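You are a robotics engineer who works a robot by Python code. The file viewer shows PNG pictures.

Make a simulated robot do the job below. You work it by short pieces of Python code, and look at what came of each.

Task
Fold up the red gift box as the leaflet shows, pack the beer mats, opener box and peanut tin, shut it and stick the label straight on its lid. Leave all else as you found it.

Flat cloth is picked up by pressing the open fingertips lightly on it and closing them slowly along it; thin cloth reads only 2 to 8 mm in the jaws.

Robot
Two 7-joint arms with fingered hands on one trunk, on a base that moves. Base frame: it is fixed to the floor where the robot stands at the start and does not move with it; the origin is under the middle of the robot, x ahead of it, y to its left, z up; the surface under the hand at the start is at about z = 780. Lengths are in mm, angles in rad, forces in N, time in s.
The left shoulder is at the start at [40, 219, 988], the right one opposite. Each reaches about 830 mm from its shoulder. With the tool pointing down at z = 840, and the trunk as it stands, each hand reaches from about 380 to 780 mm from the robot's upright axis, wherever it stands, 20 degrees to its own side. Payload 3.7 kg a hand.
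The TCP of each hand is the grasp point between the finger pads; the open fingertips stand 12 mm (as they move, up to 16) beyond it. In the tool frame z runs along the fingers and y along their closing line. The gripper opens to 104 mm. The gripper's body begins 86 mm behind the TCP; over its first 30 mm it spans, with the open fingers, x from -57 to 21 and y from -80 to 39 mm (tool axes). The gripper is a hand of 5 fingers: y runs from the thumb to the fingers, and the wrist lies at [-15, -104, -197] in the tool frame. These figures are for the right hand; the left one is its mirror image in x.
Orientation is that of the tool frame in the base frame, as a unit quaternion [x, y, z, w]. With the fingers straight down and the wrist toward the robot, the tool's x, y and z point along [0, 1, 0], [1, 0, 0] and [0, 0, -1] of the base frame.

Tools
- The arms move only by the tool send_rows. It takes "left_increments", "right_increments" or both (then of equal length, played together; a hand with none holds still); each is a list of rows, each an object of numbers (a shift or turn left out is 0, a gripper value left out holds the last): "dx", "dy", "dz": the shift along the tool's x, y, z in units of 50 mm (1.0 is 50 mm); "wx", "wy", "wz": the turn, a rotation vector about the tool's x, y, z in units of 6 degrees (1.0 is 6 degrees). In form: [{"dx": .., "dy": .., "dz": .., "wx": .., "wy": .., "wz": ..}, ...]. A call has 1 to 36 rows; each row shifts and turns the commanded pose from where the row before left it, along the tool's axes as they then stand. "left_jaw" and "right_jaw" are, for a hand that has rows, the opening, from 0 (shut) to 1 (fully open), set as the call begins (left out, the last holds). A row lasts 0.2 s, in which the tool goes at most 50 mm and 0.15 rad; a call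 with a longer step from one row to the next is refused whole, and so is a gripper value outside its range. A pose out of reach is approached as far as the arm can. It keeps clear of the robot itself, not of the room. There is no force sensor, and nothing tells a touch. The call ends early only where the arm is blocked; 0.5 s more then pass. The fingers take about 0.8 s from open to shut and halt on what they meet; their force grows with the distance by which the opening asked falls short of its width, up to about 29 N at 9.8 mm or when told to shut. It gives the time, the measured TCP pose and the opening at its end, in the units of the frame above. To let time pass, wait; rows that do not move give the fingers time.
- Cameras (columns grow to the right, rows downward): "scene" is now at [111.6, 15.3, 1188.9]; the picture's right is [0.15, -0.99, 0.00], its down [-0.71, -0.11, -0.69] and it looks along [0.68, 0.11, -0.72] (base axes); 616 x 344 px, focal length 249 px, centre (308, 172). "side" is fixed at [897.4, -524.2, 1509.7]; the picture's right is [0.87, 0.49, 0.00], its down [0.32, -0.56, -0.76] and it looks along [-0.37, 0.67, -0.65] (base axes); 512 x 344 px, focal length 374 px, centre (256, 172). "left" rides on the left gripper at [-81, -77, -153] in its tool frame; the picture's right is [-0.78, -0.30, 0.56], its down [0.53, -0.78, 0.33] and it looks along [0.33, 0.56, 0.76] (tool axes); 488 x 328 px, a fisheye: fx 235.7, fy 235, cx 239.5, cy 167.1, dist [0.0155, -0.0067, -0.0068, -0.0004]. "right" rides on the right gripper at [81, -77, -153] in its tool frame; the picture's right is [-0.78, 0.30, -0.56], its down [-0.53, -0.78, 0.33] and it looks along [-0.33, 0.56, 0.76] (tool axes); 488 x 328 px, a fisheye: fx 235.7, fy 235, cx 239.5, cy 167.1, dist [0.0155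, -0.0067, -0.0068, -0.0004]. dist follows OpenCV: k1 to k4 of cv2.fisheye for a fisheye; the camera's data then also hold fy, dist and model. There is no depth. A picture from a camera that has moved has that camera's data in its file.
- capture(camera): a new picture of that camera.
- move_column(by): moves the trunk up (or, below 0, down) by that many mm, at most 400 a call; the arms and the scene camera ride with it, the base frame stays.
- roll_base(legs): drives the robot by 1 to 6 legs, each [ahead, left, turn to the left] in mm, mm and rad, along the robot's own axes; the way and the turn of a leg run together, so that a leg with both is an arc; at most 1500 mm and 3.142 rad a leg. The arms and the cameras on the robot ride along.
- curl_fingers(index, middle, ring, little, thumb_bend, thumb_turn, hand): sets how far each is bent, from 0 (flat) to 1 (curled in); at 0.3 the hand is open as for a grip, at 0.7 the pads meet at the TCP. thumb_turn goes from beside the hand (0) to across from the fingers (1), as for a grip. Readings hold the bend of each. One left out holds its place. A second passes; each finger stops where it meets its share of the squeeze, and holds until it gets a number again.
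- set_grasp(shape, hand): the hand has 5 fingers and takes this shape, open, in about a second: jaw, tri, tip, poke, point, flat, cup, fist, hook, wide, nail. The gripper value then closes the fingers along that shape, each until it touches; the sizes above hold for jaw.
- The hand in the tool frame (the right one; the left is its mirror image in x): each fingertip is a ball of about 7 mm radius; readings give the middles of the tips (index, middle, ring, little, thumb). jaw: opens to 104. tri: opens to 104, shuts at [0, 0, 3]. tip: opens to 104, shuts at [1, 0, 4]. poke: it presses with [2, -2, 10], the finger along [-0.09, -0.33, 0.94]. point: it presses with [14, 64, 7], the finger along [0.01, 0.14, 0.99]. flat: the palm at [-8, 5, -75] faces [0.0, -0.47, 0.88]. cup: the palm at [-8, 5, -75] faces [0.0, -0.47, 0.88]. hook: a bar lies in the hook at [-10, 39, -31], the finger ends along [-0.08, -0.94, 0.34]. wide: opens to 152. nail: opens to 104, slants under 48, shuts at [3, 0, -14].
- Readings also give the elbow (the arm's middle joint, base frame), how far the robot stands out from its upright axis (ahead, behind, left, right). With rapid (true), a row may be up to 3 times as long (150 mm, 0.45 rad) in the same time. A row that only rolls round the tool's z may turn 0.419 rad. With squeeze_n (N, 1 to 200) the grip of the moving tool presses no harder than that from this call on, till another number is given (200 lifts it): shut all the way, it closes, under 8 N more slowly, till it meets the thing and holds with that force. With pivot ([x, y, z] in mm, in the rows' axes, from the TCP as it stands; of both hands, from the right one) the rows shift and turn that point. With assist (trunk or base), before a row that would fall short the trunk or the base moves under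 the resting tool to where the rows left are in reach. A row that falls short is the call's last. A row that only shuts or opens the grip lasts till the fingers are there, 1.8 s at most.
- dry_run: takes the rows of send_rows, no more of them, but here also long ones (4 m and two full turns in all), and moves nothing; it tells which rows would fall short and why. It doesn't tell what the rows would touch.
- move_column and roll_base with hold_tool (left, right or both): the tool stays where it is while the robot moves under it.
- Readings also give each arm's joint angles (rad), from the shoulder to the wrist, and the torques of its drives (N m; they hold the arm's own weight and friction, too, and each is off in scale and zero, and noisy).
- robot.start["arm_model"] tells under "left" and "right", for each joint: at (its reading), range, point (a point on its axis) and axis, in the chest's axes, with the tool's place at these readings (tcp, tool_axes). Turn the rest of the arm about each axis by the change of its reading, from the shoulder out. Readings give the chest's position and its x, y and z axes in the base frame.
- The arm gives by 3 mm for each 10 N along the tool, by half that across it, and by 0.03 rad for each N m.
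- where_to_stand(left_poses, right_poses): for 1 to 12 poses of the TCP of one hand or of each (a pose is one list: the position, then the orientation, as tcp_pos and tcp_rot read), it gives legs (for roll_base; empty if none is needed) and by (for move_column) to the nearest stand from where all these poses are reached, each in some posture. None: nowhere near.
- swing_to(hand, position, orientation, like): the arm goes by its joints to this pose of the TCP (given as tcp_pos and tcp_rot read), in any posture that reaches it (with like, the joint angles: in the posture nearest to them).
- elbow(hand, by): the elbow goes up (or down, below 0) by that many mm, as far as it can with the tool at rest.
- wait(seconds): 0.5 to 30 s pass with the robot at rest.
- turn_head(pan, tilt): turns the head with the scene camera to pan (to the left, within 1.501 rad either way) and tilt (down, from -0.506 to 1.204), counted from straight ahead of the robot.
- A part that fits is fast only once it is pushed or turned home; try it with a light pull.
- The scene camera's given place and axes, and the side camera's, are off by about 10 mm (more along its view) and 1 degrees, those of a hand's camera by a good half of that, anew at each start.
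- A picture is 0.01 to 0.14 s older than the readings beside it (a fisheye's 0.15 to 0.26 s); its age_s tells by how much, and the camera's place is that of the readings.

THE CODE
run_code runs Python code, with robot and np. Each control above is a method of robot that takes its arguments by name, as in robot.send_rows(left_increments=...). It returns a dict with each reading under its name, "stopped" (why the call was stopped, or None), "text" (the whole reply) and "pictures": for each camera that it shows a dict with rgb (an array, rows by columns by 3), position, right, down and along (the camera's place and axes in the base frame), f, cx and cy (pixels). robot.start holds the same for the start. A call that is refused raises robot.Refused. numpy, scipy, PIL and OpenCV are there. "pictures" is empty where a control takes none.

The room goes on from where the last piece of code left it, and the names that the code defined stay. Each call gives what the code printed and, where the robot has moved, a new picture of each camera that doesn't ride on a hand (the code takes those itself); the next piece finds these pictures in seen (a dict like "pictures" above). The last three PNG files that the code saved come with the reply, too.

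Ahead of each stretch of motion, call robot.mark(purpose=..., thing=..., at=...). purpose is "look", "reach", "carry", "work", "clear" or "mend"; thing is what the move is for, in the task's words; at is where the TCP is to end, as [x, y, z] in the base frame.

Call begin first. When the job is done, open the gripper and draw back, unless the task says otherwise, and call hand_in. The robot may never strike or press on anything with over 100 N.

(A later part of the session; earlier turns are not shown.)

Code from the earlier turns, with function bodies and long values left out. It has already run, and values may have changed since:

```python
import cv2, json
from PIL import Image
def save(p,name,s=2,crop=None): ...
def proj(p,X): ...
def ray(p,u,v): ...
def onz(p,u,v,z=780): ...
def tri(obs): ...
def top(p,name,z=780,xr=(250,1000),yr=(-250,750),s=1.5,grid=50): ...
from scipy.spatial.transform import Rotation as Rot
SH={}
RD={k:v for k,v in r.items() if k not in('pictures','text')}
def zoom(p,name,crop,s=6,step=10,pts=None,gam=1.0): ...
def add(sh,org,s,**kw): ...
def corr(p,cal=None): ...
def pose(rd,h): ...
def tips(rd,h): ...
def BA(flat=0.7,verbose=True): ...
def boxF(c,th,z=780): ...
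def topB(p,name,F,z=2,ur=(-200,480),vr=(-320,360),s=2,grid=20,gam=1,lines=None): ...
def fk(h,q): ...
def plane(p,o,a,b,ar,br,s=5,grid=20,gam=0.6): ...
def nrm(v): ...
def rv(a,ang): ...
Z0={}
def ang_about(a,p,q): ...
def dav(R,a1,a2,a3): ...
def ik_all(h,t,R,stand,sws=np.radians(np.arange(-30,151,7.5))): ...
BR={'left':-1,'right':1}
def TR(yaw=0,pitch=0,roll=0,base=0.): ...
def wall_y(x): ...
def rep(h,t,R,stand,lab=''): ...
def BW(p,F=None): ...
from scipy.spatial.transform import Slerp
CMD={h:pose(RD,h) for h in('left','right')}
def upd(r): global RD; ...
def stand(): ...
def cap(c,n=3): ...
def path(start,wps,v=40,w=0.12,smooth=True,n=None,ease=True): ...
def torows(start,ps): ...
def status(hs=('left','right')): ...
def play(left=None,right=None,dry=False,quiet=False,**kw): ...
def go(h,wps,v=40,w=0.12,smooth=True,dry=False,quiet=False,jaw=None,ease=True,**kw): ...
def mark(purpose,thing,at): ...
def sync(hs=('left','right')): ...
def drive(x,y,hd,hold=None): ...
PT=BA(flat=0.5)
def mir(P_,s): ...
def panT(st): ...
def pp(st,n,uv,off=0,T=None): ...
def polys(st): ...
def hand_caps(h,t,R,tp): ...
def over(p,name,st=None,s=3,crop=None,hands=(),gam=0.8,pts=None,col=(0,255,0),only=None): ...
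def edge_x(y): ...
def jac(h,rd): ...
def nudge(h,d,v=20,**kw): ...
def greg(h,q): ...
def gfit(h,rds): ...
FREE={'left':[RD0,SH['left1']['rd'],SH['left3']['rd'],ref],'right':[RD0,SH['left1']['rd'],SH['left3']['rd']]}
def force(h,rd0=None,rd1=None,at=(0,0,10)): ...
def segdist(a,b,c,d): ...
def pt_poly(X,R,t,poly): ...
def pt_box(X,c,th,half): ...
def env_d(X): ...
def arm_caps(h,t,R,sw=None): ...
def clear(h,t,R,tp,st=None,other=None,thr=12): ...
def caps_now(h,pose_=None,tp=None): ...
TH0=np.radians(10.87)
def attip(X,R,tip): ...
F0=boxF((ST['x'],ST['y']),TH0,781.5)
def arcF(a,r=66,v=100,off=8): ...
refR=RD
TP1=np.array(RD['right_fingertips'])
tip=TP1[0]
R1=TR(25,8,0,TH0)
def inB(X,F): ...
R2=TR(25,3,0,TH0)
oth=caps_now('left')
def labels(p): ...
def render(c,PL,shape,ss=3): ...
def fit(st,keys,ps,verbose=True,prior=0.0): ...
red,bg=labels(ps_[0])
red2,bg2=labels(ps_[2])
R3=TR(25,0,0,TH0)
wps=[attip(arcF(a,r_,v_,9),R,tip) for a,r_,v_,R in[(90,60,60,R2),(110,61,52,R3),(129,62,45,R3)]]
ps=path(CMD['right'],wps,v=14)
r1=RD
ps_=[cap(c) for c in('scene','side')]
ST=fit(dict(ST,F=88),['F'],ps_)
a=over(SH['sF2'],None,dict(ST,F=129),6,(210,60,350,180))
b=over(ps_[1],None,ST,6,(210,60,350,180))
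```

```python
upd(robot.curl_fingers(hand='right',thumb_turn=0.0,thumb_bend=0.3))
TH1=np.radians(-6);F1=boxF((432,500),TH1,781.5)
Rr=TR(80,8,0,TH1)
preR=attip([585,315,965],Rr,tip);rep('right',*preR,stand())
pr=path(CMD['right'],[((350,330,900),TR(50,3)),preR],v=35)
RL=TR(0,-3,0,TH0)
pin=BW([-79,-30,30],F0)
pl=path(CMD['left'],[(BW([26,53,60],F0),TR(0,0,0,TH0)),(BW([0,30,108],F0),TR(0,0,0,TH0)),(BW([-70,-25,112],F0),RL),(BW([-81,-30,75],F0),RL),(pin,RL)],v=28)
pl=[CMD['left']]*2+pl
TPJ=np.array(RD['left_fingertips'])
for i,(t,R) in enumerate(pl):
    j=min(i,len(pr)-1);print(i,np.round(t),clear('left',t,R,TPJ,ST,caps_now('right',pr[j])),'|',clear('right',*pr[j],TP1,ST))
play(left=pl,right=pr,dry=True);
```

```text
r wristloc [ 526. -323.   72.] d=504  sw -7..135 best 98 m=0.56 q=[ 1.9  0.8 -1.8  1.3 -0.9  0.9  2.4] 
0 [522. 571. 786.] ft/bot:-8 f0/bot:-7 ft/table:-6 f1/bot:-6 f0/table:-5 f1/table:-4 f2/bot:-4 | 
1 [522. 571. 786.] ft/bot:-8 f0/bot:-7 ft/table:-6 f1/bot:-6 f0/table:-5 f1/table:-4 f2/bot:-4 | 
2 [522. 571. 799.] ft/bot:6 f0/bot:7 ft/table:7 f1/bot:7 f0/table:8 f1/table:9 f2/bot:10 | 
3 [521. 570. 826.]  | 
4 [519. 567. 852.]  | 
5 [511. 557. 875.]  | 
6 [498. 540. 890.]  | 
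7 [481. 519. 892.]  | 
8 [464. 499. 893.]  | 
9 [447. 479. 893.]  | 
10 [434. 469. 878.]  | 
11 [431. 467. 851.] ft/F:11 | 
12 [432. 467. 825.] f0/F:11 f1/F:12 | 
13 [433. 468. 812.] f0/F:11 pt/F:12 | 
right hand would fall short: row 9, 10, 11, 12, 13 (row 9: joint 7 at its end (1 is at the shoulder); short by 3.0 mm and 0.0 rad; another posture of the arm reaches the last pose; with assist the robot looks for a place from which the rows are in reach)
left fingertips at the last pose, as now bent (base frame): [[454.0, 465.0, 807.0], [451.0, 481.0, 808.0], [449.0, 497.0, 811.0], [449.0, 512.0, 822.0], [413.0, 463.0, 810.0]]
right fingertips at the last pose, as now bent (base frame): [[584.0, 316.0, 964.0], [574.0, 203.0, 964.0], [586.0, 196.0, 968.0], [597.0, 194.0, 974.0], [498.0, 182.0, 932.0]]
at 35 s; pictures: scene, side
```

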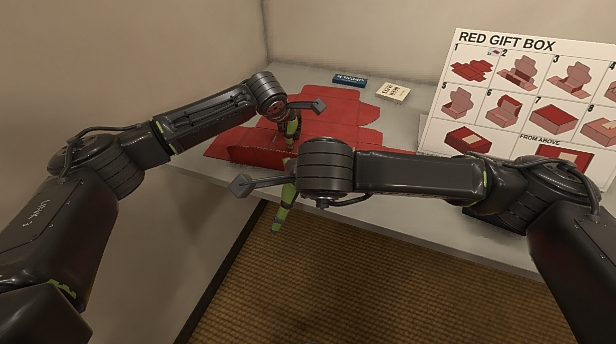

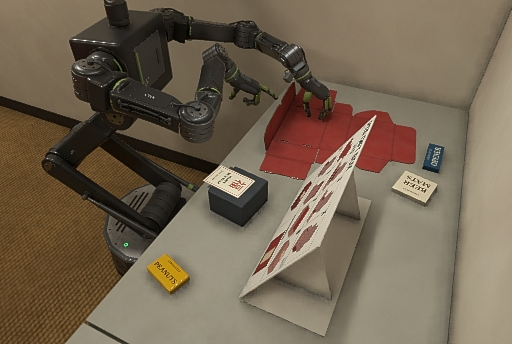

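```python
def scan(h,t,R,lab='',st=None,sws=(30,60,75,90,105,120)):
    for br in(1,-1):
        BR[h]=br;s=ik_all(h,np.array(t,float),R,st or stand(),np.radians(sws))
        print(f'{lab:9s}',br,' '.join(f"{np.degrees(a[0]):.0f}:{np.round(a[1][4:],1)}m{a[3]:.1f}" for a in s))
    BR[h]=int(np.sign(RD[h+'_joint angles'][5]))
print(RD['right_joint angles'],RD['right_fingertips'],RD['right_bend'])
scan('right',*CMD['right'],'now')
scan('right',*preR,'pre')
scan('right',*attip(BW([177,-102,30],F1),TR(78,8,0,TH1),tip),'rod0')
scan('right',*attip(BW([85,-102,90],F1),TR(88,8,0,TH1),tip),'rod90')
scan('right',*attip(BW([35,-102,68],F1),TR(88,8,0,TH1),tip),'rod128')
scan('right',*attip(BW([-60,-230,-12],F1),TR(10,0,0,TH1),tip),'flap0')
scan('right',BW([0,-110,40],F1),TR(90,0,0,TH1),'pinch90')
scan('right',[470,-170,790],TR(0),'tin',st=(-40,0,0,1036))
scan('right',[430,80,860],TR(0,80),'label',st=(-140,270,0,1036))
```

```text
[1.36, 0.166, -1.417, 1.984, -2.354, 1.635, -1.803] [[11.4, 95.8, -24.0], [-8.9, -14.1, -39.3], [-23.3, -17.0, -43.8], [-34.5, -15.2, -49.2], [58.5, -58.7, -12.2]] [0.0, 0.9, 0.9, 0.9, 0.32, 0.6]
now       1 60:[-2.6  1.8 -2. ]m0.2 75:[-2.4  1.7 -1.8]m0.3 90:[-2.3  1.5 -1.7]m0.5 105:[-2.1  1.3 -1.6]m0.5 120:[-2.1  1.1 -1.4]m0.5
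now       -1 30:[ 0.2 -2.   0.7]m0.0 60:[ 0.6 -1.8  1.1]m0.2 75:[ 0.7 -1.7  1.3]m0.3 90:[ 0.9 -1.5  1.5]m0.5 105:[ 1.  -1.3  1.6]m0.5 120:[ 1.1 -1.1  1.7]m0.5
pre       1 30:[-1.9  1.7  2.6]m0.3 60:[-1.5  1.3  2.6]m0.4 75:[-1.3  1.2  2.6]m0.4 90:[-1.   1.   2.5]m0.5 105:[-0.8  0.9  2.4]m0.6 120:[-0.4  0.8  2.2]m0.1 120:[-0.4  0.8  2.2]m0.2
pre       -1 30:[ 1.3 -1.7 -0.6]m0.3 60:[ 1.7 -1.3 -0.5]m0.7 75:[ 1.9 -1.2 -0.6]m0.8 90:[ 2.1 -1.  -0.6]m0.8 105:[ 2.4 -0.9 -0.8]m0.5 120:[ 2.7 -0.8 -1. ]m0.1 120:[ 2.7 -0.8 -1. ]m0.1
rod0      1 30:[-2.1  1.4  2.5]m0.5 60:[-1.7  1.1  2.6]m0.4 75:[-1.5  0.9  2.6]m0.4 90:[-1.2  0.7  2.5]m0.5 105:[-0.9  0.6  2.4]m0.6 120:[-0.5  0.5  2.2]m0.4
rod0      -1 30:[ 1.1 -1.4 -0.7]m0.6 60:[ 1.5 -1.1 -0.6]m0.9 75:[ 1.7 -0.9 -0.6]m1.1 90:[ 1.9 -0.7 -0.6]m1.0 105:[ 2.2 -0.6 -0.7]m0.7 120:[ 2.6 -0.5 -1. ]m0.3
rod90     1 30:[-2.   1.6  2.6]m0.4 60:[-1.6  1.2  2.7]m0.3 75:[-1.4  1.   2.6]m0.4 90:[-1.2  0.8  2.6]m0.4 105:[-1.   0.7  2.5]m0.5 120:[-0.6  0.5  2.2]m0.3
rod90     -1 30:[ 1.2 -1.6 -0.6]m0.4 60:[ 1.5 -1.2 -0.5]m0.8 75:[ 1.7 -1.  -0.5]m0.9 90:[ 1.9 -0.8 -0.5]m0.9 105:[ 2.2 -0.7 -0.7]m0.6 120:[ 2.6 -0.5 -0.9]m0.3
rod128    1 30:[-2.   1.6  2.7]m0.3 60:[-1.7  1.2  2.8]m0.2 75:[-1.6  1.   2.8]m0.2 90:[-1.4  0.8  2.8]m0.2 105:[-1.2  0.5  2.7]m0.3 120:[-0.8  0.4  2.4]m0.3
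rod128    -1 30:[ 1.1 -1.6 -0.5]m0.4 60:[ 1.4 -1.2 -0.4]m0.7 75:[ 1.6 -1.  -0.3]m0.7 90:[ 1.7 -0.8 -0.4]m0.7 105:[ 2.  -0.5 -0.4]m0.6 120:[ 2.4 -0.4 -0.7]m0.3
flap0     1 
flap0     -1 
pinch90   1 30:[-2.2  1.7  2.8]m0.2 120:[-1.1  0.5  3. ]m0.0
pinch90   -1 30:[ 0.9 -1.7 -0.3]m0.3 60:[ 1.3 -1.3 -0.1]m0.7 75:[ 1.4 -1.1 -0.1]m0.8 90:[ 1.6 -0.9 -0.1]m0.8 105:[ 1.7 -0.7 -0.1]m0.7 120:[ 2.  -0.5 -0.2]m0.4
tin       1 30:[-2.8  1.8 -2.6]m0.0 60:[-2.5  1.6 -2.2]m0.3 75:[-2.4  1.4 -2. ]m0.5 90:[-2.3  1.3 -1.9]m0.5 105:[-2.2  1.1 -1.7]m0.5 120:[-2.2  0.9 -1.6]m0.3
tin       -1 30:[ 0.3 -1.8  0.5]m0.2 60:[ 0.6 -1.6  0.9]m0.4 75:[ 0.7 -1.4  1.1]m0.5 90:[ 0.8 -1.3  1.3]m0.5 105:[ 0.9 -1.1  1.4]m0.5 120:[ 1.  -0.9  1.6]m0.3
label     1 30:[ 1.4  0.5 -1.2]m0.7 60:[ 1.7  0.9 -1.2]m0.7 75:[ 1.8  1.2 -1.1]m0.7 90:[ 2.   1.4 -1. ]m0.6 105:[ 2.1  1.6 -0.9]m0.5 120:[ 2.3  1.7 -0.8]m0.3
label     -1 30:[-1.7 -0.5  2. ]m0.7 60:[-1.4 -0.9  2. ]m0.7 75:[-1.3 -1.2  2. ]m0.7 90:[-1.2 -1.4  2.1]m0.6 105:[-1.  -1.6  2.2]m0.5 120:[-0.9 -1.7  2.3]m0.3
at 35 s; pictures: none, as the robot has not moved
```

```python
def ikq(h,t,R,br,sw=85):
    BR[h]=br;s=ik_all(h,np.array(t,float),R,stand(),np.radians([sw]));BR[h]=int(np.sign(RD[h+'_joint angles'][5]));return s[0][1] if s else None
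def simswing(h,q0,q1,tp,st=None,other=None,n=15):
    st_=stand();Rb=Rot.from_euler('z',st_[2]).as_matrix();o=np.array([st_[0],st_[1],st_[3]]);T=[]
    for f in np.linspace(0,1,n):
        t,R,pts,_=fk(h,q0+f*(np.array(q1)-q0));t=o+Rb@t;R=Rb@R;T.append(t)
        print(np.round(t),clear(h,t,R,tp,st,other,thr=60))
TPx=np.array(RD['right_fingertips'])
mid=(np.array([470,200,1010.]),TR(35,25))
q0=ikq('right',*mid,1);q1=ikq('right',*preR,-1);print(np.round(q0,2),np.round(q1,2))
simswing('right',q0,q1,TPx,ST,caps_now('left'))
```

```text
[ 1.93  1.23 -1.56  2.24 -2.01  0.96 -2.27] [ 1.67  0.84 -1.5   1.34  2.03 -1.06 -0.61]
[ 470.  200. 1010.] upper/table:41 fore/table:57 upper/disp:57
[ 439.  244. 1014.] upper/table:42 upper/disp:55 fore/table:58
[ 416.  280. 1042.] upper/table:43 upper/disp:53 fore/table:59
[ 410.  304. 1088.] upper/table:44 upper/disp:51
[ 425.  314. 1141.] upper/table:46 upper/disp:49
[ 462.  307. 1188.] upper/disp:47 upper/table:48
[ 516.  288. 1219.] upper/disp:45 upper/table:50 fore/disp:59
[ 576.  259. 1224.] upper/disp:44 upper/table:52 fore/disp:58
[ 634.  228. 1203.] upper/disp:43 upper/table:55 fore/disp:56
[ 677.  200. 1157.] upper/disp:42 fore/disp:55 upper/table:57
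[ 699.  181. 1096.] upper/disp:42 fore/disp:55
[ 696.  175. 1032.] upper/disp:41 fore/disp:54
[669. 183. 976.] upper/disp:41 fore/disp:54
[625. 201. 939.] upper/disp:42 fore/disp:54
[571. 224. 927.] upper/disp:42 fore/disp:54
at 35 s; pictures: none, as the robot has not moved
```

```python
def fkw(h,q):
    st_=stand();Rb=Rot.from_euler('z',st_[2]).as_matrix();t,R,_,_=fk(h,q);return np.array([st_[0],st_[1],st_[3]])+Rb@t,Rb@R
qa=np.array([1.7,0.85,-1.5,2.05,-2.0,0.55,-2.0]);qb=np.array([1.7,0.85,-1.5,1.75,1.75,-0.6,-0.5])
simswing('right',qa,qb,TPx,ST,caps_now('left'),n=11)
A_=fkw('right',qa);B_=fkw('right',qb)
print(np.round(A_[1],2));print(np.round(B_[1],2))
pr=path(CMD['right'],[A_],v=45)
for t,R in pr: print(np.round(t),clear('right',t,R,TPx,ST,caps_now('left'),thr=25))
play(right=pr,dry=True);
```

```text
[ 423.  390. 1006.] upper/disp:41 upper/table:42 fore/disp:57 fore/table:58
[ 388.  405. 1033.] upper/disp:41 upper/table:41 fore/disp:56 fore/table:57
[ 377.  413. 1078.] upper/table:41 upper/disp:41 fore/disp:55 fore/table:57
[ 394.  412. 1126.] upper/table:40 upper/disp:41 fore/disp:54 fore/table:56
[ 434.  401. 1161.] upper/table:40 upper/disp:41 fore/disp:53 fore/table:56
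[ 488.  385. 1173.] upper/table:40 upper/disp:41 fore/disp:52 fore/table:56
[ 540.  365. 1156.] upper/table:40 upper/disp:41 fore/disp:51 fore/table:56
[ 575.  348. 1115.] upper/table:40 upper/disp:41 fore/disp:51 fore/table:56
[ 584.  337. 1063.] upper/table:41 upper/disp:41 fore/disp:50 fore/table:57
[ 564.  333. 1014.] upper/disp:41 upper/table:41 fore/disp:49 fore/table:57
[519. 337. 983.] upper/disp:40 upper/table:42 fore/disp:49 fore/table:58
[[-0.73  0.68 -0.05]
 [ 0.5   0.58  0.65]
 [ 0.47  0.45 -0.76]]
[[-0.91 -0.01  0.4 ]
 [ 0.15  0.92  0.37]
 [-0.38  0.39 -0.84]]
[328. 451. 839.] f0/F:15
[343. 441. 865.] 
[357. 432. 891.] f0/o.cam:8 p0/o.cam:23 f0/o.wrist:31
[372. 423. 916.] f0/o.cam:-5 p0/o.cam:25
[387. 413. 942.] f0/o.cam:16
[401. 404. 967.] 
[416. 395. 993.] 
[ 423.  390. 1006.] 
every row is in reach
right fingertips at the last pose, as now bent (base frame): [[481.0, 436.0, 1073.0], [422.0, 352.0, 1025.0], [430.0, 340.0, 1021.0], [440.0, 332.0, 1021.0], [341.0, 376.0, 1017.0]]
at 35 s; pictures: scene, side
```

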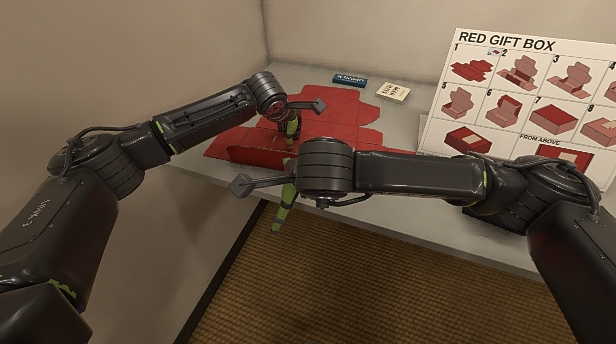

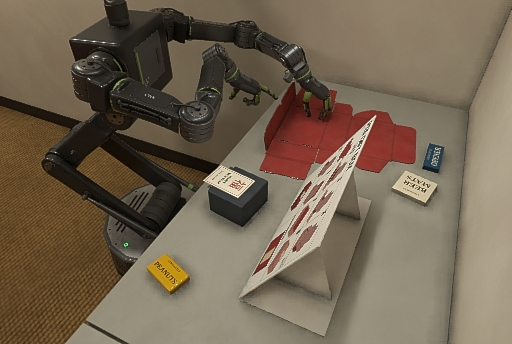

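```python
qa=np.array([1.7,1.0,-1.5,2.05,-2.0,0.55,-2.0]);qb=np.array([1.7,1.0,-1.5,1.75,1.75,-0.6,-0.5])
A_=fkw('right',qa);B_=fkw('right',qb)
midR=Slerp([0,1],Rot.from_matrix([CMD['right'][1],A_[1]]))(0.4).as_matrix()
pr=path(CMD['right'],[((340,365,885),midR),A_],v=45)
for t,R in pr: print(np.round(t),clear('right',t,R,TPx,ST,caps_now('left'),thr=20))
mark('reach','red gift box back wall',B_[0])
play(right=pr)
q0=np.array(RD['right_joint angles']);simswing('right',q0,qb,RD['right_fingertips'],ST,caps_now('left'),n=7)
print(RD['right_fingertips'],RD['right_bend'])
```

```text
[322. 436. 836.] 
[327. 397. 856.] 
[338. 368. 880.] 
[355. 353. 909.] 
[383. 342. 940.] 
[416. 335. 969.] 
[450. 332. 996.] 
[ 467.  332. 1009.] 
right [ 464.3  330.6 1007.5] err [-2.7 -1.2 -1.5] [-0.1  0.   0.2] w 152.0 elbow [306.6, -113.4, 985.1] q [1.267, 0.918, -0.96, 2.061, -1.998, 0.81, -2.187] tau [12.54, 0.83, 7.35, 0.42, -0.33, -1.17, 0.16]
t 37.4 wallgap 153 chest [-42.6, 270.0, 1036.2]
[ 464.  330. 1009.] 
[ 398.  363. 1067.] 
[ 410.  358. 1154.] 
[ 494.  328. 1195.] 
[ 583.  292. 1153.] 
[ 609.  268. 1059.] 
[554. 265. 985.] 
[[12.3, 96.5, -24.8], [-8.9, -14.1, -39.3], [-23.3, -17.0, -43.8], [-34.5, -15.2, -49.2], [109.2, -27.8, -79.7]] [0.0, 0.9, 0.9, 0.9, 0.35, 0.02]
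at 37 s; pictures: scene, side
```

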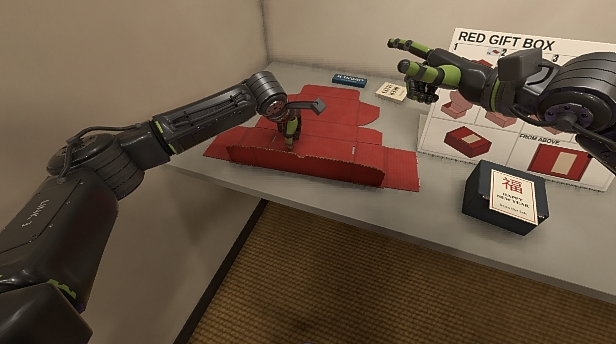

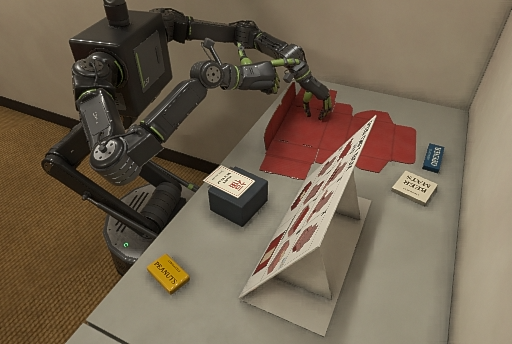

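```python
qb2=np.array([1.55,0.97,-1.3,1.78,1.7,-0.75,-0.5]);B_=fkw('right',qb2);print(np.round(B_[0]))
simswing('right',q0,qb2,RD['right_fingertips'],ST,caps_now('left'),n=7)
upd(robot.curl_fingers(hand='right',thumb_bend=0.75))
try:
    upd(robot.swing_to(hand='right',position=[float(x) for x in B_[0]],orientation=[float(x) for x in Rot.from_matrix(B_[1]).as_quat()],like=[float(x) for x in qb2]))
    CMD['right']=B_;status();BR['right']=-1
except robot.Refused as e: print('refused',e)
print(RD['right_fingertips'],RD['right_bend'])
```

```text
[530. 275. 973.]
[ 464.  330. 1009.] 
[ 397.  364. 1077.] 
[ 413.  353. 1170.] 
[ 500.  318. 1208.] 
[ 588.  285. 1156.] 
[ 604.  271. 1052.] 
[530. 275. 973.] 
left [524.6 569.  795.1] err [ 2.4 -2.2  9.1] [-0.4 -0.1 -0.3] w 24.3 elbow [161.0, 710.1, 971.8] q [1.328, 0.559, -1.312, 1.433, 0.892, -1.199, 0.827] tau [8.91, 0.15, 1.31, 0.46, 0.19, -0.21, -0.12]
right [531.1 275.4 972.6] err [ 0.8 -0.  -0.9] [ 0.1 -0.1 -0.1] w 95.9 elbow [306.5, -121.4, 1026.3] q [1.527, 0.963, -1.25, 1.78, 1.686, -0.782, -0.49] tau [13.45, -0.16, 8.0, 0.05, 0.2, 1.07, 0.2]
t 44.5 wallgap 151 chest [-43.5, 269.4, 1030.2]
[[12.3, 96.5, -24.8], [-8.9, -14.1, -39.3], [-23.3, -17.0, -43.8], [-34.5, -15.2, -49.2], [86.9, 19.8, -58.1]] [0.0, 0.9, 0.9, 0.9, 0.84, 0.04]
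at 44 s; pictures: scene, side
```

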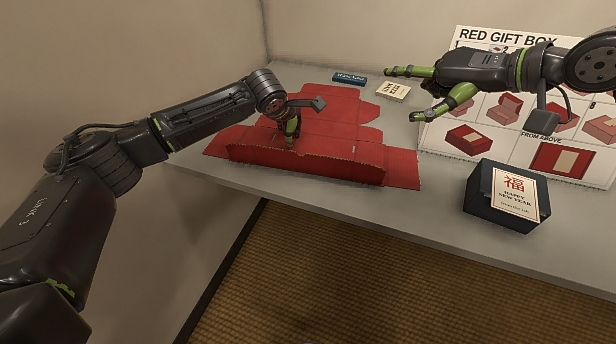

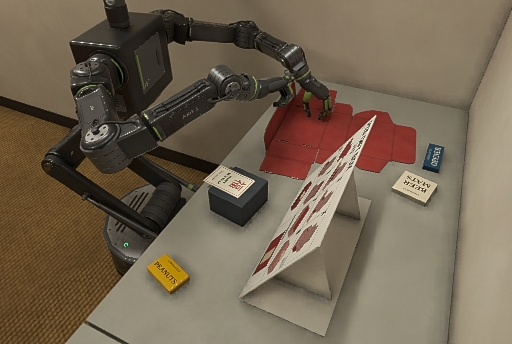

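```python
upd(robot.curl_fingers(hand='right',thumb_turn=0.85,thumb_bend=1.0))
mark('reach','red gift box front wall',pin)
pl=path(CMD['left'],[(BW([26,53,60],F0),TR(0,0,0,TH0)),(BW([0,30,108],F0),TR(0,0,0,TH0)),(BW([-70,-25,112],F0),RL),(BW([-81,-30,75],F0),RL),(pin,RL)],v=30)
play(left=pl[:2],quiet=True)
play(left=pl[2:],left_jaw=0.35)
print(np.round([inB(x,F0) for x in tips(RD,'left')]),RD['right_fingertips'],RD['right_bend'])
over(cap('left'),'a.png',ST,3);over(cap('side'),'b.png',ST,6,(190,40,350,180),hands=('left','right'))
```

```text
left [433.8 467.9 811.9] err [0.7 0.4 0.4] [-0.1  0.  -0.1] w 36.6 elbow [167.3, 702.2, 971.5] q [1.339, 0.532, -1.346, 1.855, 0.852, -1.501, 1.189] tau [14.06, 1.18, 5.71, 1.34, -0.69, 0.21, 0.0]
t 49.0 wallgap 159 chest [-41.4, 270.7, 1032.8]
[[ -54.  -36.   26.]
 [ -54.  -19.   26.]
 [ -53.   -3.   29.]
 [ -50.   13.   41.]
 [-105.  -30.   28.]] [[12.3, 96.5, -24.8], [-8.9, -14.1, -39.3], [-23.3, -17.0, -43.8], [-34.5, -15.2, -49.2], [17.1, 36.3, -33.5]] [0.0, 0.9, 0.9, 0.9, 1.0, 0.87]
at 49 s; pictures: scene, side, a.png, b.png
```

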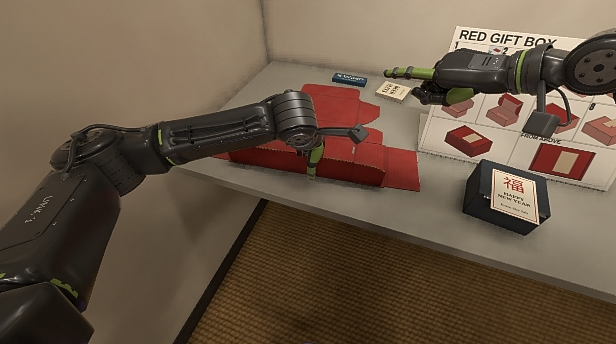

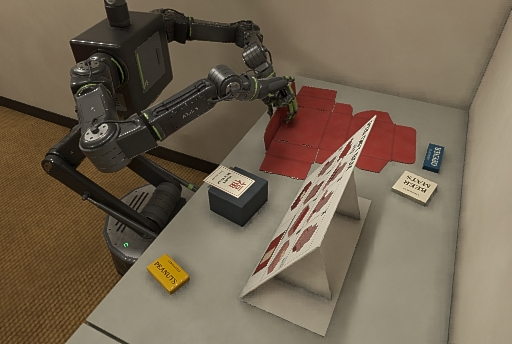

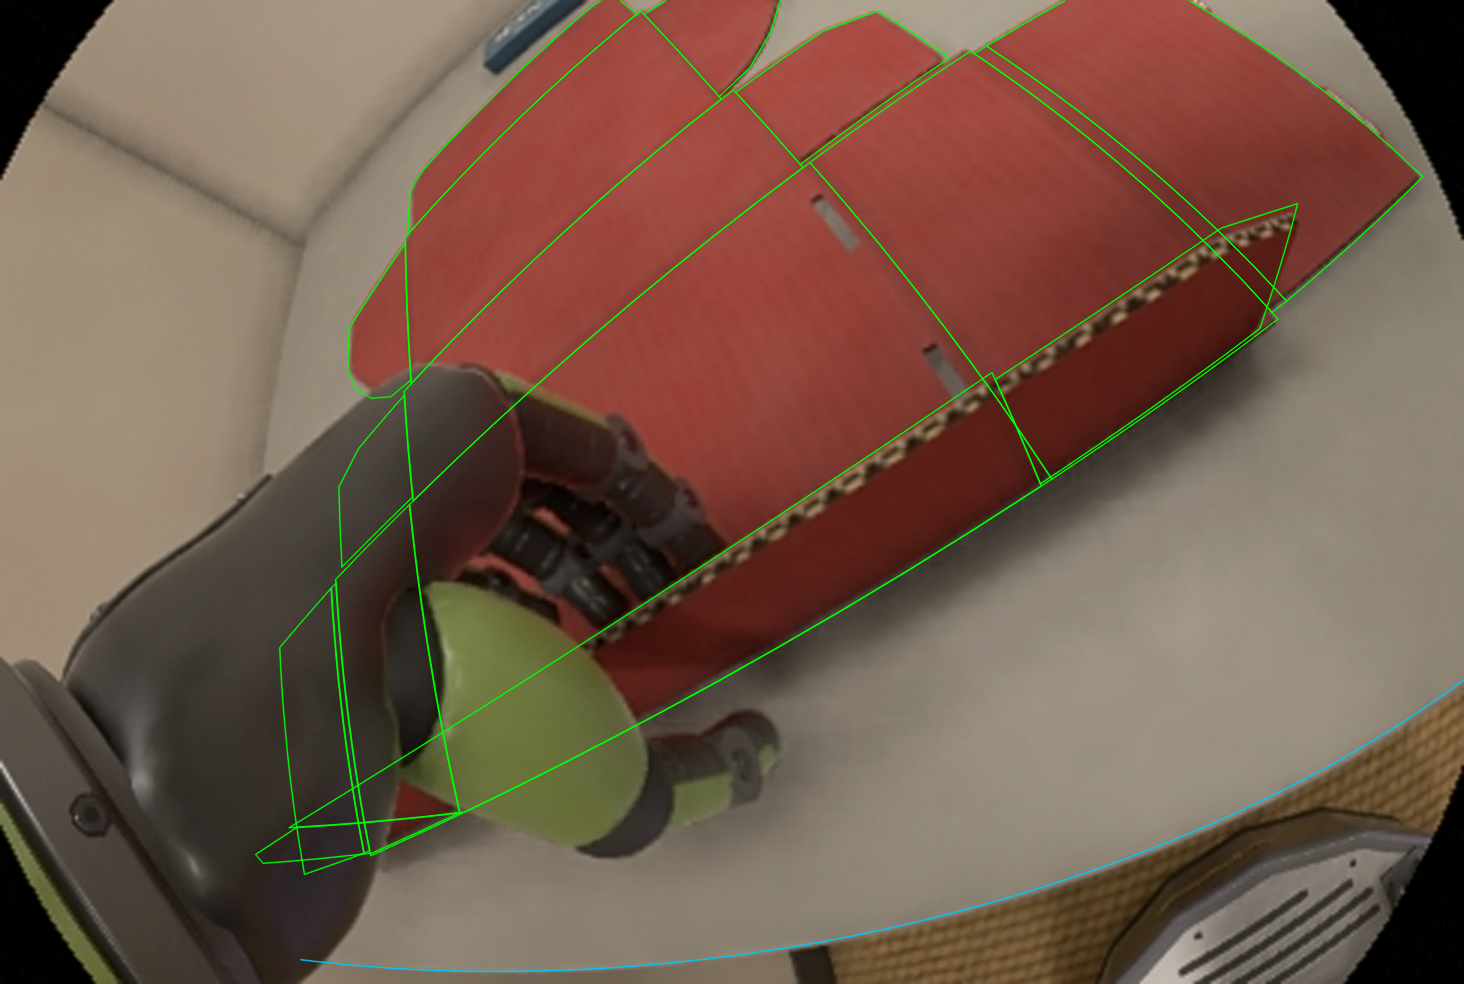

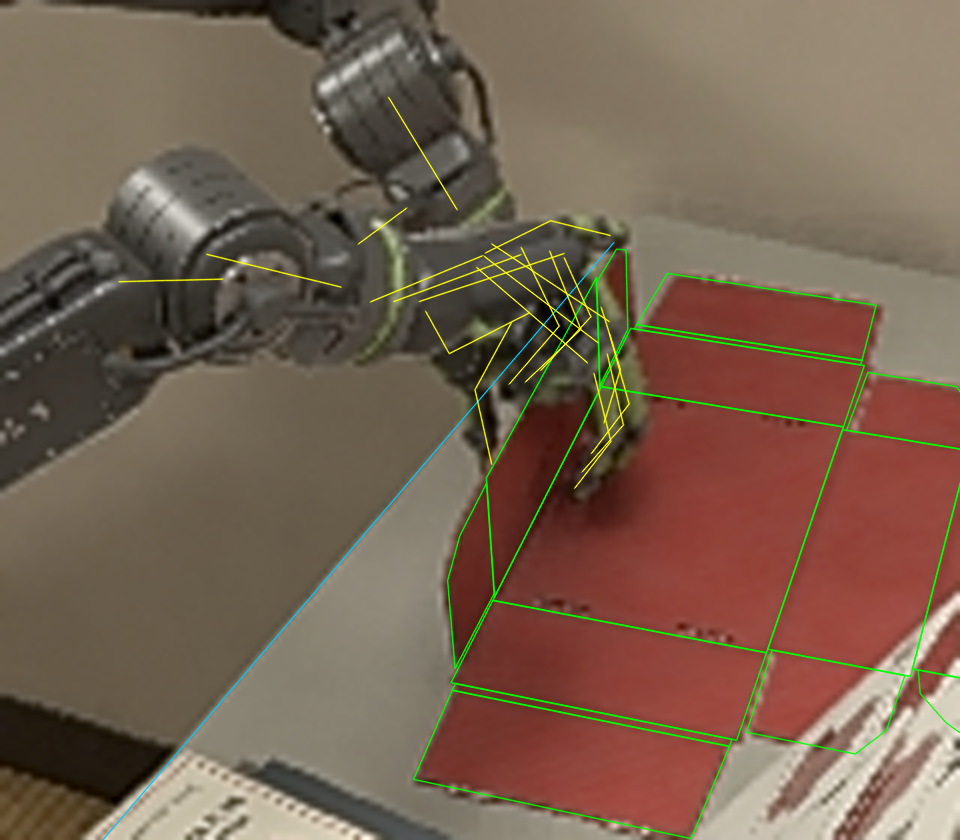

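```python
TP1=np.array(RD['right_fingertips']);tip=TP1[0];FREE['left'].append(RD);refL=RD
pinT=BW([-79,-30,95],F1);RLT=TR(0,-3,-8,TH1)
mark('carry','red gift box',pinT)
play(left=[CMD['left']],left_jaw=0.0,squeeze_n=20);print(RD['left_fingertips'])
go('left',[(pin+[-35,0,12],TR(0,-3,-1,TH0)),(pin+[-70,7,35],TR(-7,-3,-4,TH0)),(pinT,RLT)],v=15,w=0.05)
print(force('left',refL),RD['left_fingertips'])
ps_=[cap(c) for c in('scene','side','left','right')]
def anchor(st,uv,X,n='F'):
    st=dict(st);d=np.array(X)-pp(st,n,uv);st['x']+=d[0];st['y']+=d[1];st['z']+=d[2];return st
ST=anchor(dict(ST,th=-6,roll=-8,pitch=-6,F=85),(-76.5-27,-30),pose(RD,'left')[0]+[0,0,-3])
ST=fit(ST,['x','y','z','th','roll','pitch','B','L','Or','Ol','F'],ps_,prior=0.1)
over(ps_[0],'a.png',ST,4,(140,40,560,280));over(ps_[1],'b.png',ST,6,(190,40,430,220));over(ps_[3],'c.png',ST,3)
```

```text
left [433.8 467.9 812.2] err [0.7 0.4 0.7] [-0.1  0.  -0.1] w 0.6 elbow [169.9, 703.7, 972.8] q [1.34, 0.532, -1.346, 1.855, 0.852, -1.501, 1.189] tau [13.82, 0.62, 5.67, 1.21, -0.76, 0.2, -0.02]
t 50.9 wallgap 158 chest [-41.4, 270.7, 1032.7]
[[-6.0, 4.8, 4.2], [11.0, 5.9, 3.6], [27.9, 4.3, 1.4], [42.9, 4.7, -12.4], [0.2, -10.7, 2.3]]
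left [352.6 478.5 877.8] err [2.3 0.1 1.3] [-0.2 -0.1 -0. ] w 0.4 elbow [100.8, 762.1, 993.8] q [1.356, 0.82, -1.169, 2.149, 1.18, -1.388, 0.955] tau [12.17, 1.66, 5.61, 0.5, -0.64, 0.6, -0.02]
t 53.5 wallgap 95 chest [-40.7, 270.6, 1035.5]
[-0.6  0.1 -0.5] [[-4.9, 5.0, 5.0], [11.0, 5.1, 2.4], [27.4, 2.3, -0.4], [42.0, 3.1, -12.0], [-1.1, -6.8, 3.1]]
{'x': 425.9, 'y': 507.0, 'z': 828.9, 'th': 2.1, 'roll': -4.4, 'pitch': -6.6, 'B': 0.0, 'L': 0.0, 'Or': 1.0, 'Ol': 1.0, 'F': 82.0}
at 54 s; pictures: scene, side, a.png, b.png, c.png
```

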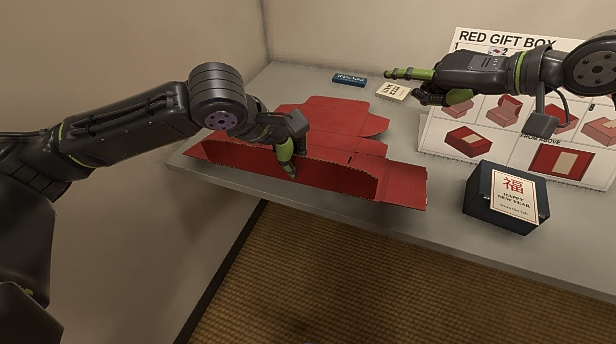

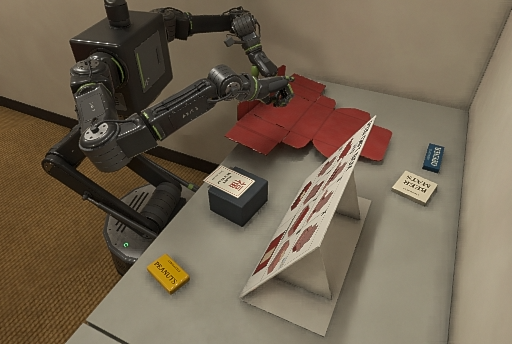

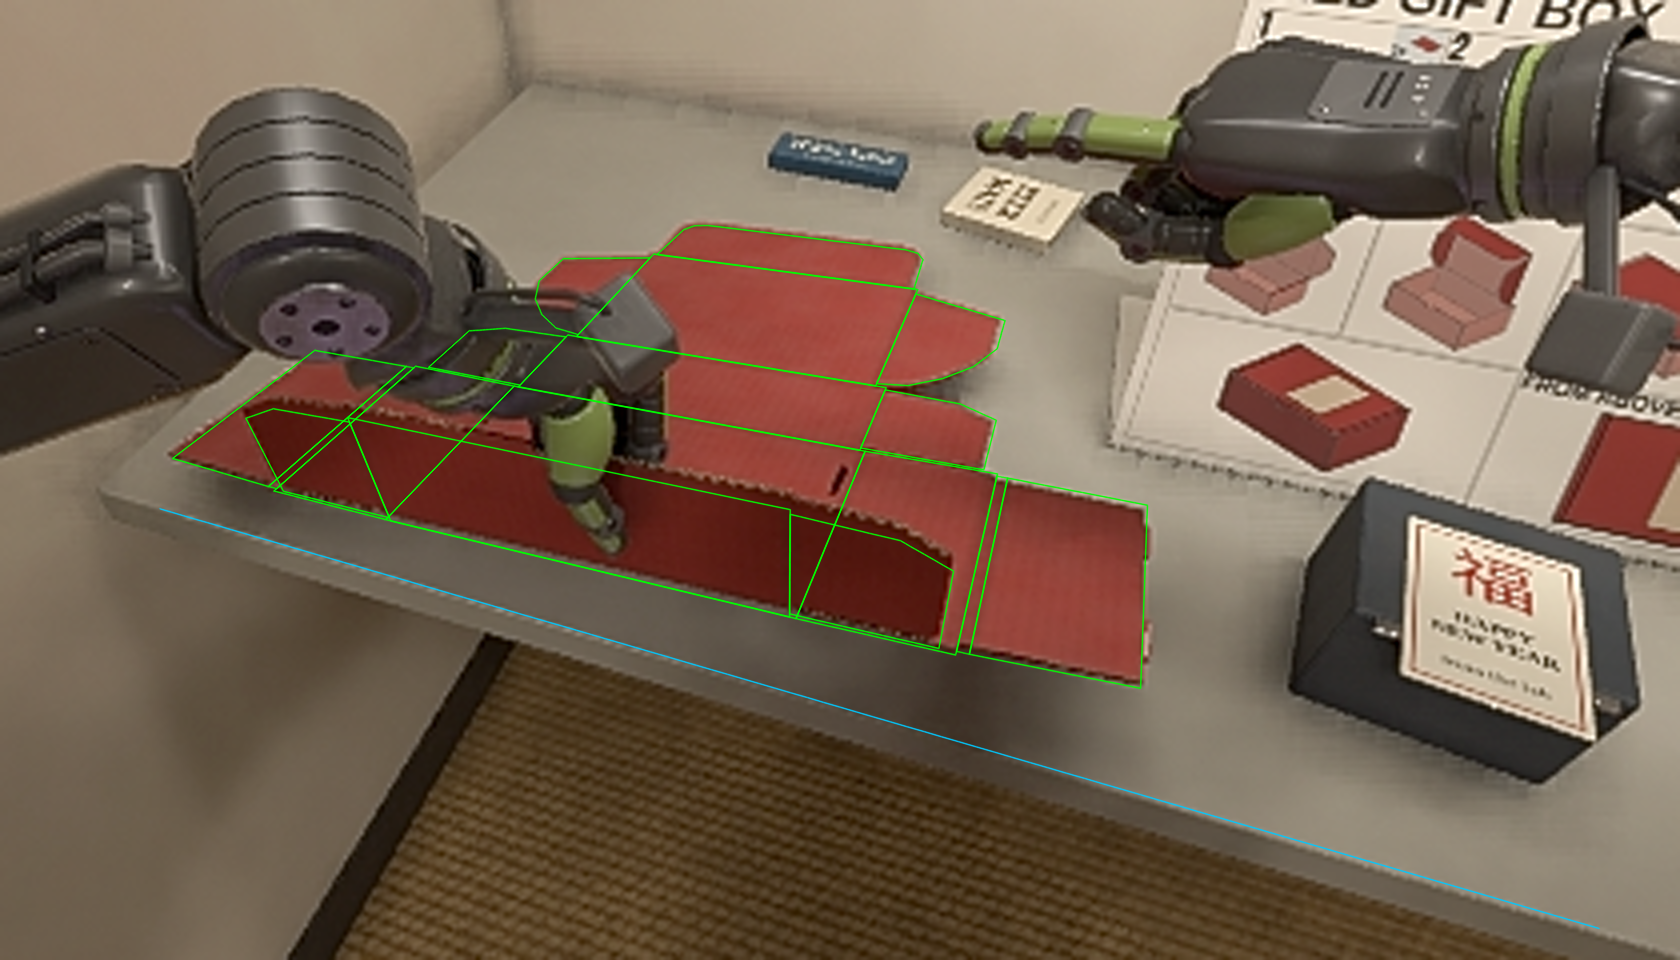

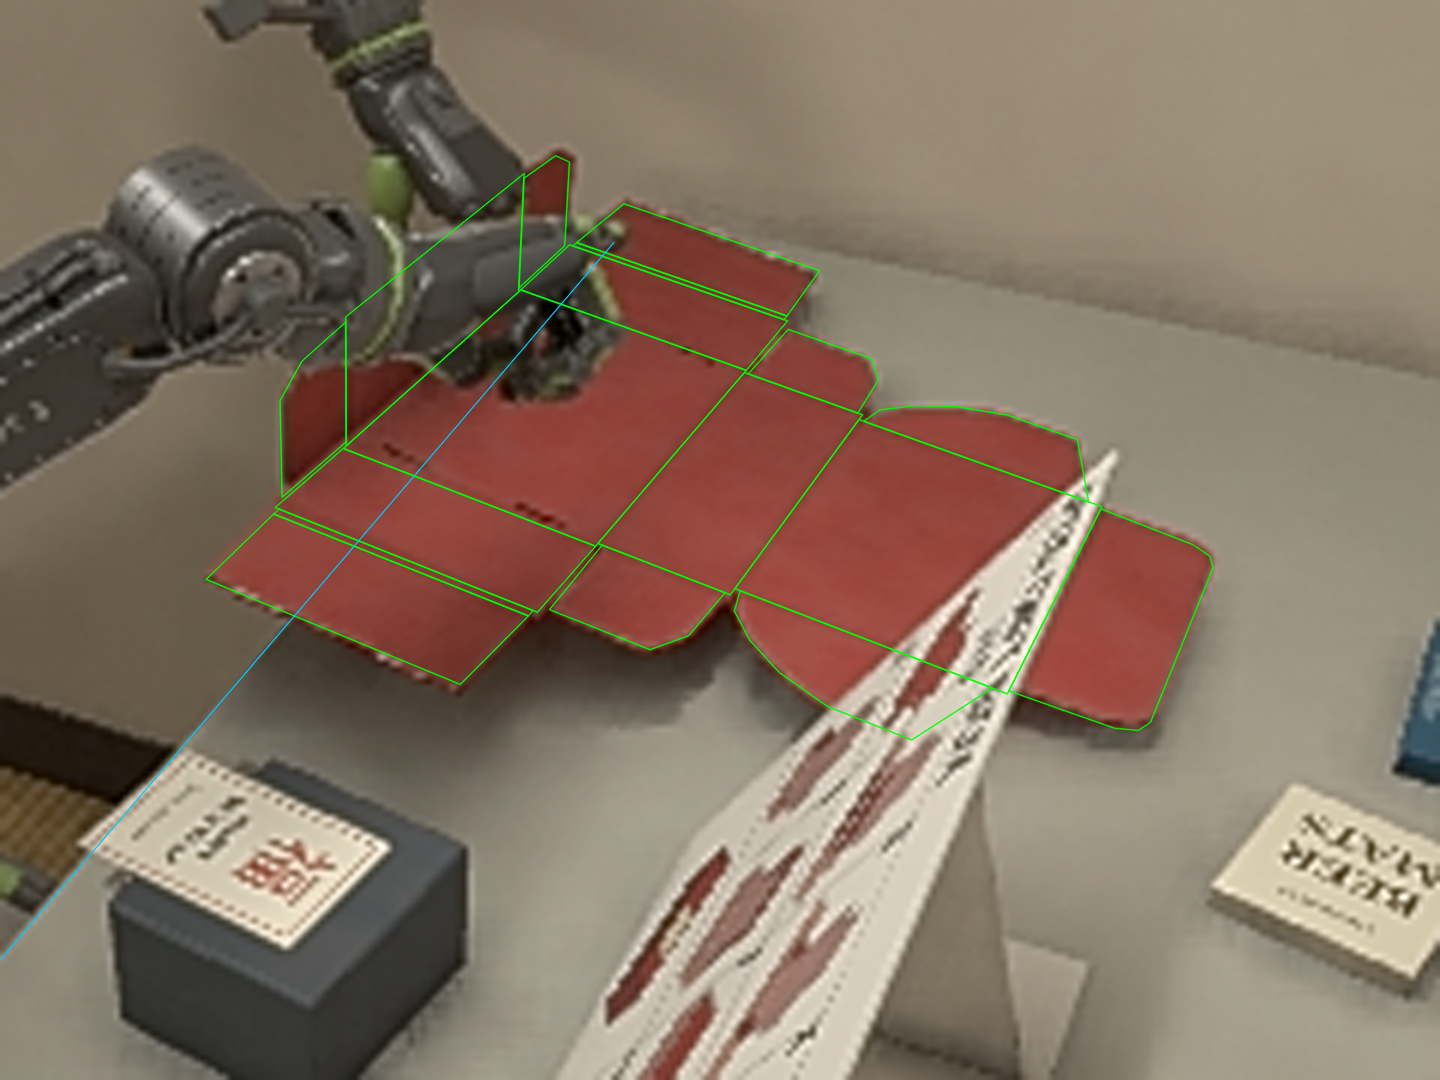

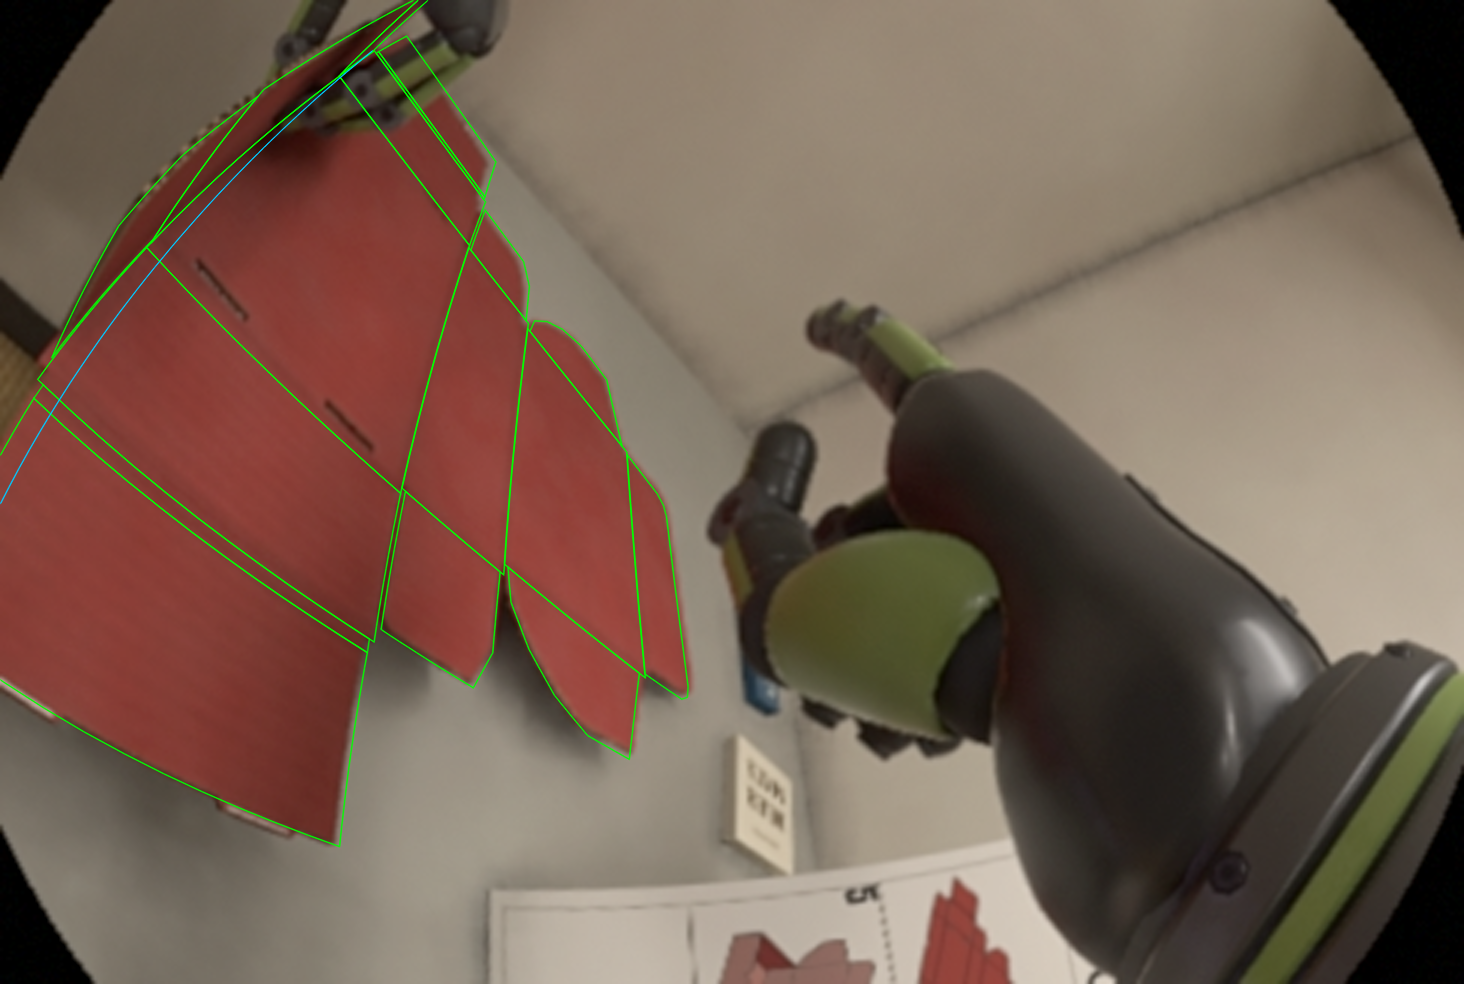

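```python
upd(robot.elbow(hand='left',by=-80));status(['left'])
go('left',[(pinT+[0,-18,30],TR(-2,-3,-11,TH1))],v=12,w=0.04)
ps_=[cap(c) for c in('scene','side','left','right')]
ST=fit(dict(ST,y=ST['y']-15,z=ST['z']+25,pitch=-9.5,roll=-6,F=87),['x','y','z','th','roll','pitch','B','L','F'],ps_,prior=0.1)
print([np.round(pp(ST,'L',q),1) for q in[(177,-105),(170,-145),(373,100),(373,-100)]])
over(ps_[0],'a.png',ST,4,(140,40,560,280));over(ps_[3],'c.png',ST,3)
oth=caps_now('left')
for yaw,pit,uv,off in[(80,15,(175,-175),-14),(80,15,(175,-140),-14),(80,15,(175,-100),-12),(80,12,(175,-100),-12)]:
    t,R=attip(pp(ST,'L',uv,off),TR(yaw,pit),tip);rep('right',t,R,stand());print('   ',np.round(pp(ST,'L',uv,off)),clear('right',t,R,TP1,ST,oth,thr=25))
```

```text
left [352.8 478.2 877.9] err [ 2.5 -0.2  1.4] [-0.2 -0.1 -0. ] w 0.4 elbow [113.5, 730.0, 922.2] q [1.045, 0.668, -0.791, 2.149, 1.047, -1.642, 0.827] tau [12.34, 2.37, 4.45, 1.48, -0.55, 0.54, 0.07]
t 54.6 wallgap 128 chest [-40.7, 269.3, 1036.4]
left [350.5 459.9 906.6] err [ 0.2 -0.5  0.1] [ 0.1 -0.1  0.1] w 0.4 elbow [130.0, 723.6, 931.0] q [1.108, 0.62, -0.759, 2.122, 1.131, -1.677, 0.843] tau [12.05, 1.2, 4.54, 1.34, -0.56, 0.78, 0.01]
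t 55.9 wallgap 135 chest [-40.7, 269.3, 1036.5]
{'x': 424.9, 'y': 484.6, 'z': 851.8, 'th': -0.6, 'roll': -7.2, 'pitch': -10.1, 'B': 0.0, 'L': 1.0, 'F': 81.0}
[array([600.4, 378.6, 834.1]), array([593.9, 339. , 840.2]), array([791.5, 580.5, 777.8]), array([793.9, 382. , 802.5])]
           r wristloc [ 549. -356.  -93.] d=537  sw -30..112 best 68 m=0.94 q=[ 1.1  0.7 -1.   1.1  1.9 -1.1 -1. ] 
    [597. 307. 829.] wrist/disp:6 p3/leaf:12 f3/leaf:14 f0/Dr:16 p2/leaf:18 palm/disp:18 f2/leaf:21
           r wristloc [ 558. -323.  -97.] d=538  sw -30..112 best 68 m=0.98 q=[ 1.1  0.7 -1.   1.1  1.9 -1.  -1. ] 
    [597. 342. 825.] f0/Dr:1 p3/leaf:9 p0/eBr:10 f3/leaf:12 f0/eBr:12 wrist/disp:12 p0/Dr:17
           r wristloc [ 568. -284. -100.] d=543  sw -30..112 best 68 m=0.99 q=[ 1.1  0.6 -1.1  1.1  1.8 -1.  -0.9] 
    [596. 382. 822.] f0/Dr:-8 p0/Dr:-4 f0/L:-2 p0/eBr:3 palm/eBr:4 p2/Dr:7 f0/B:9
           r wristloc [ 571. -278.  -88.] d=543  sw -30..112 best 68 m=0.98 q=[ 1.2  0.6 -1.1  1.1  1.8 -1.  -0.9] 
    [596. 382. 822.] f0/Dr:-7 f0/L:-3 p0/Dr:-2 p0/eBr:5 palm/eBr:6 p2/Dr:6 p1/Dr:8
at 56 s; pictures: scene, side, a.png, c.png
```

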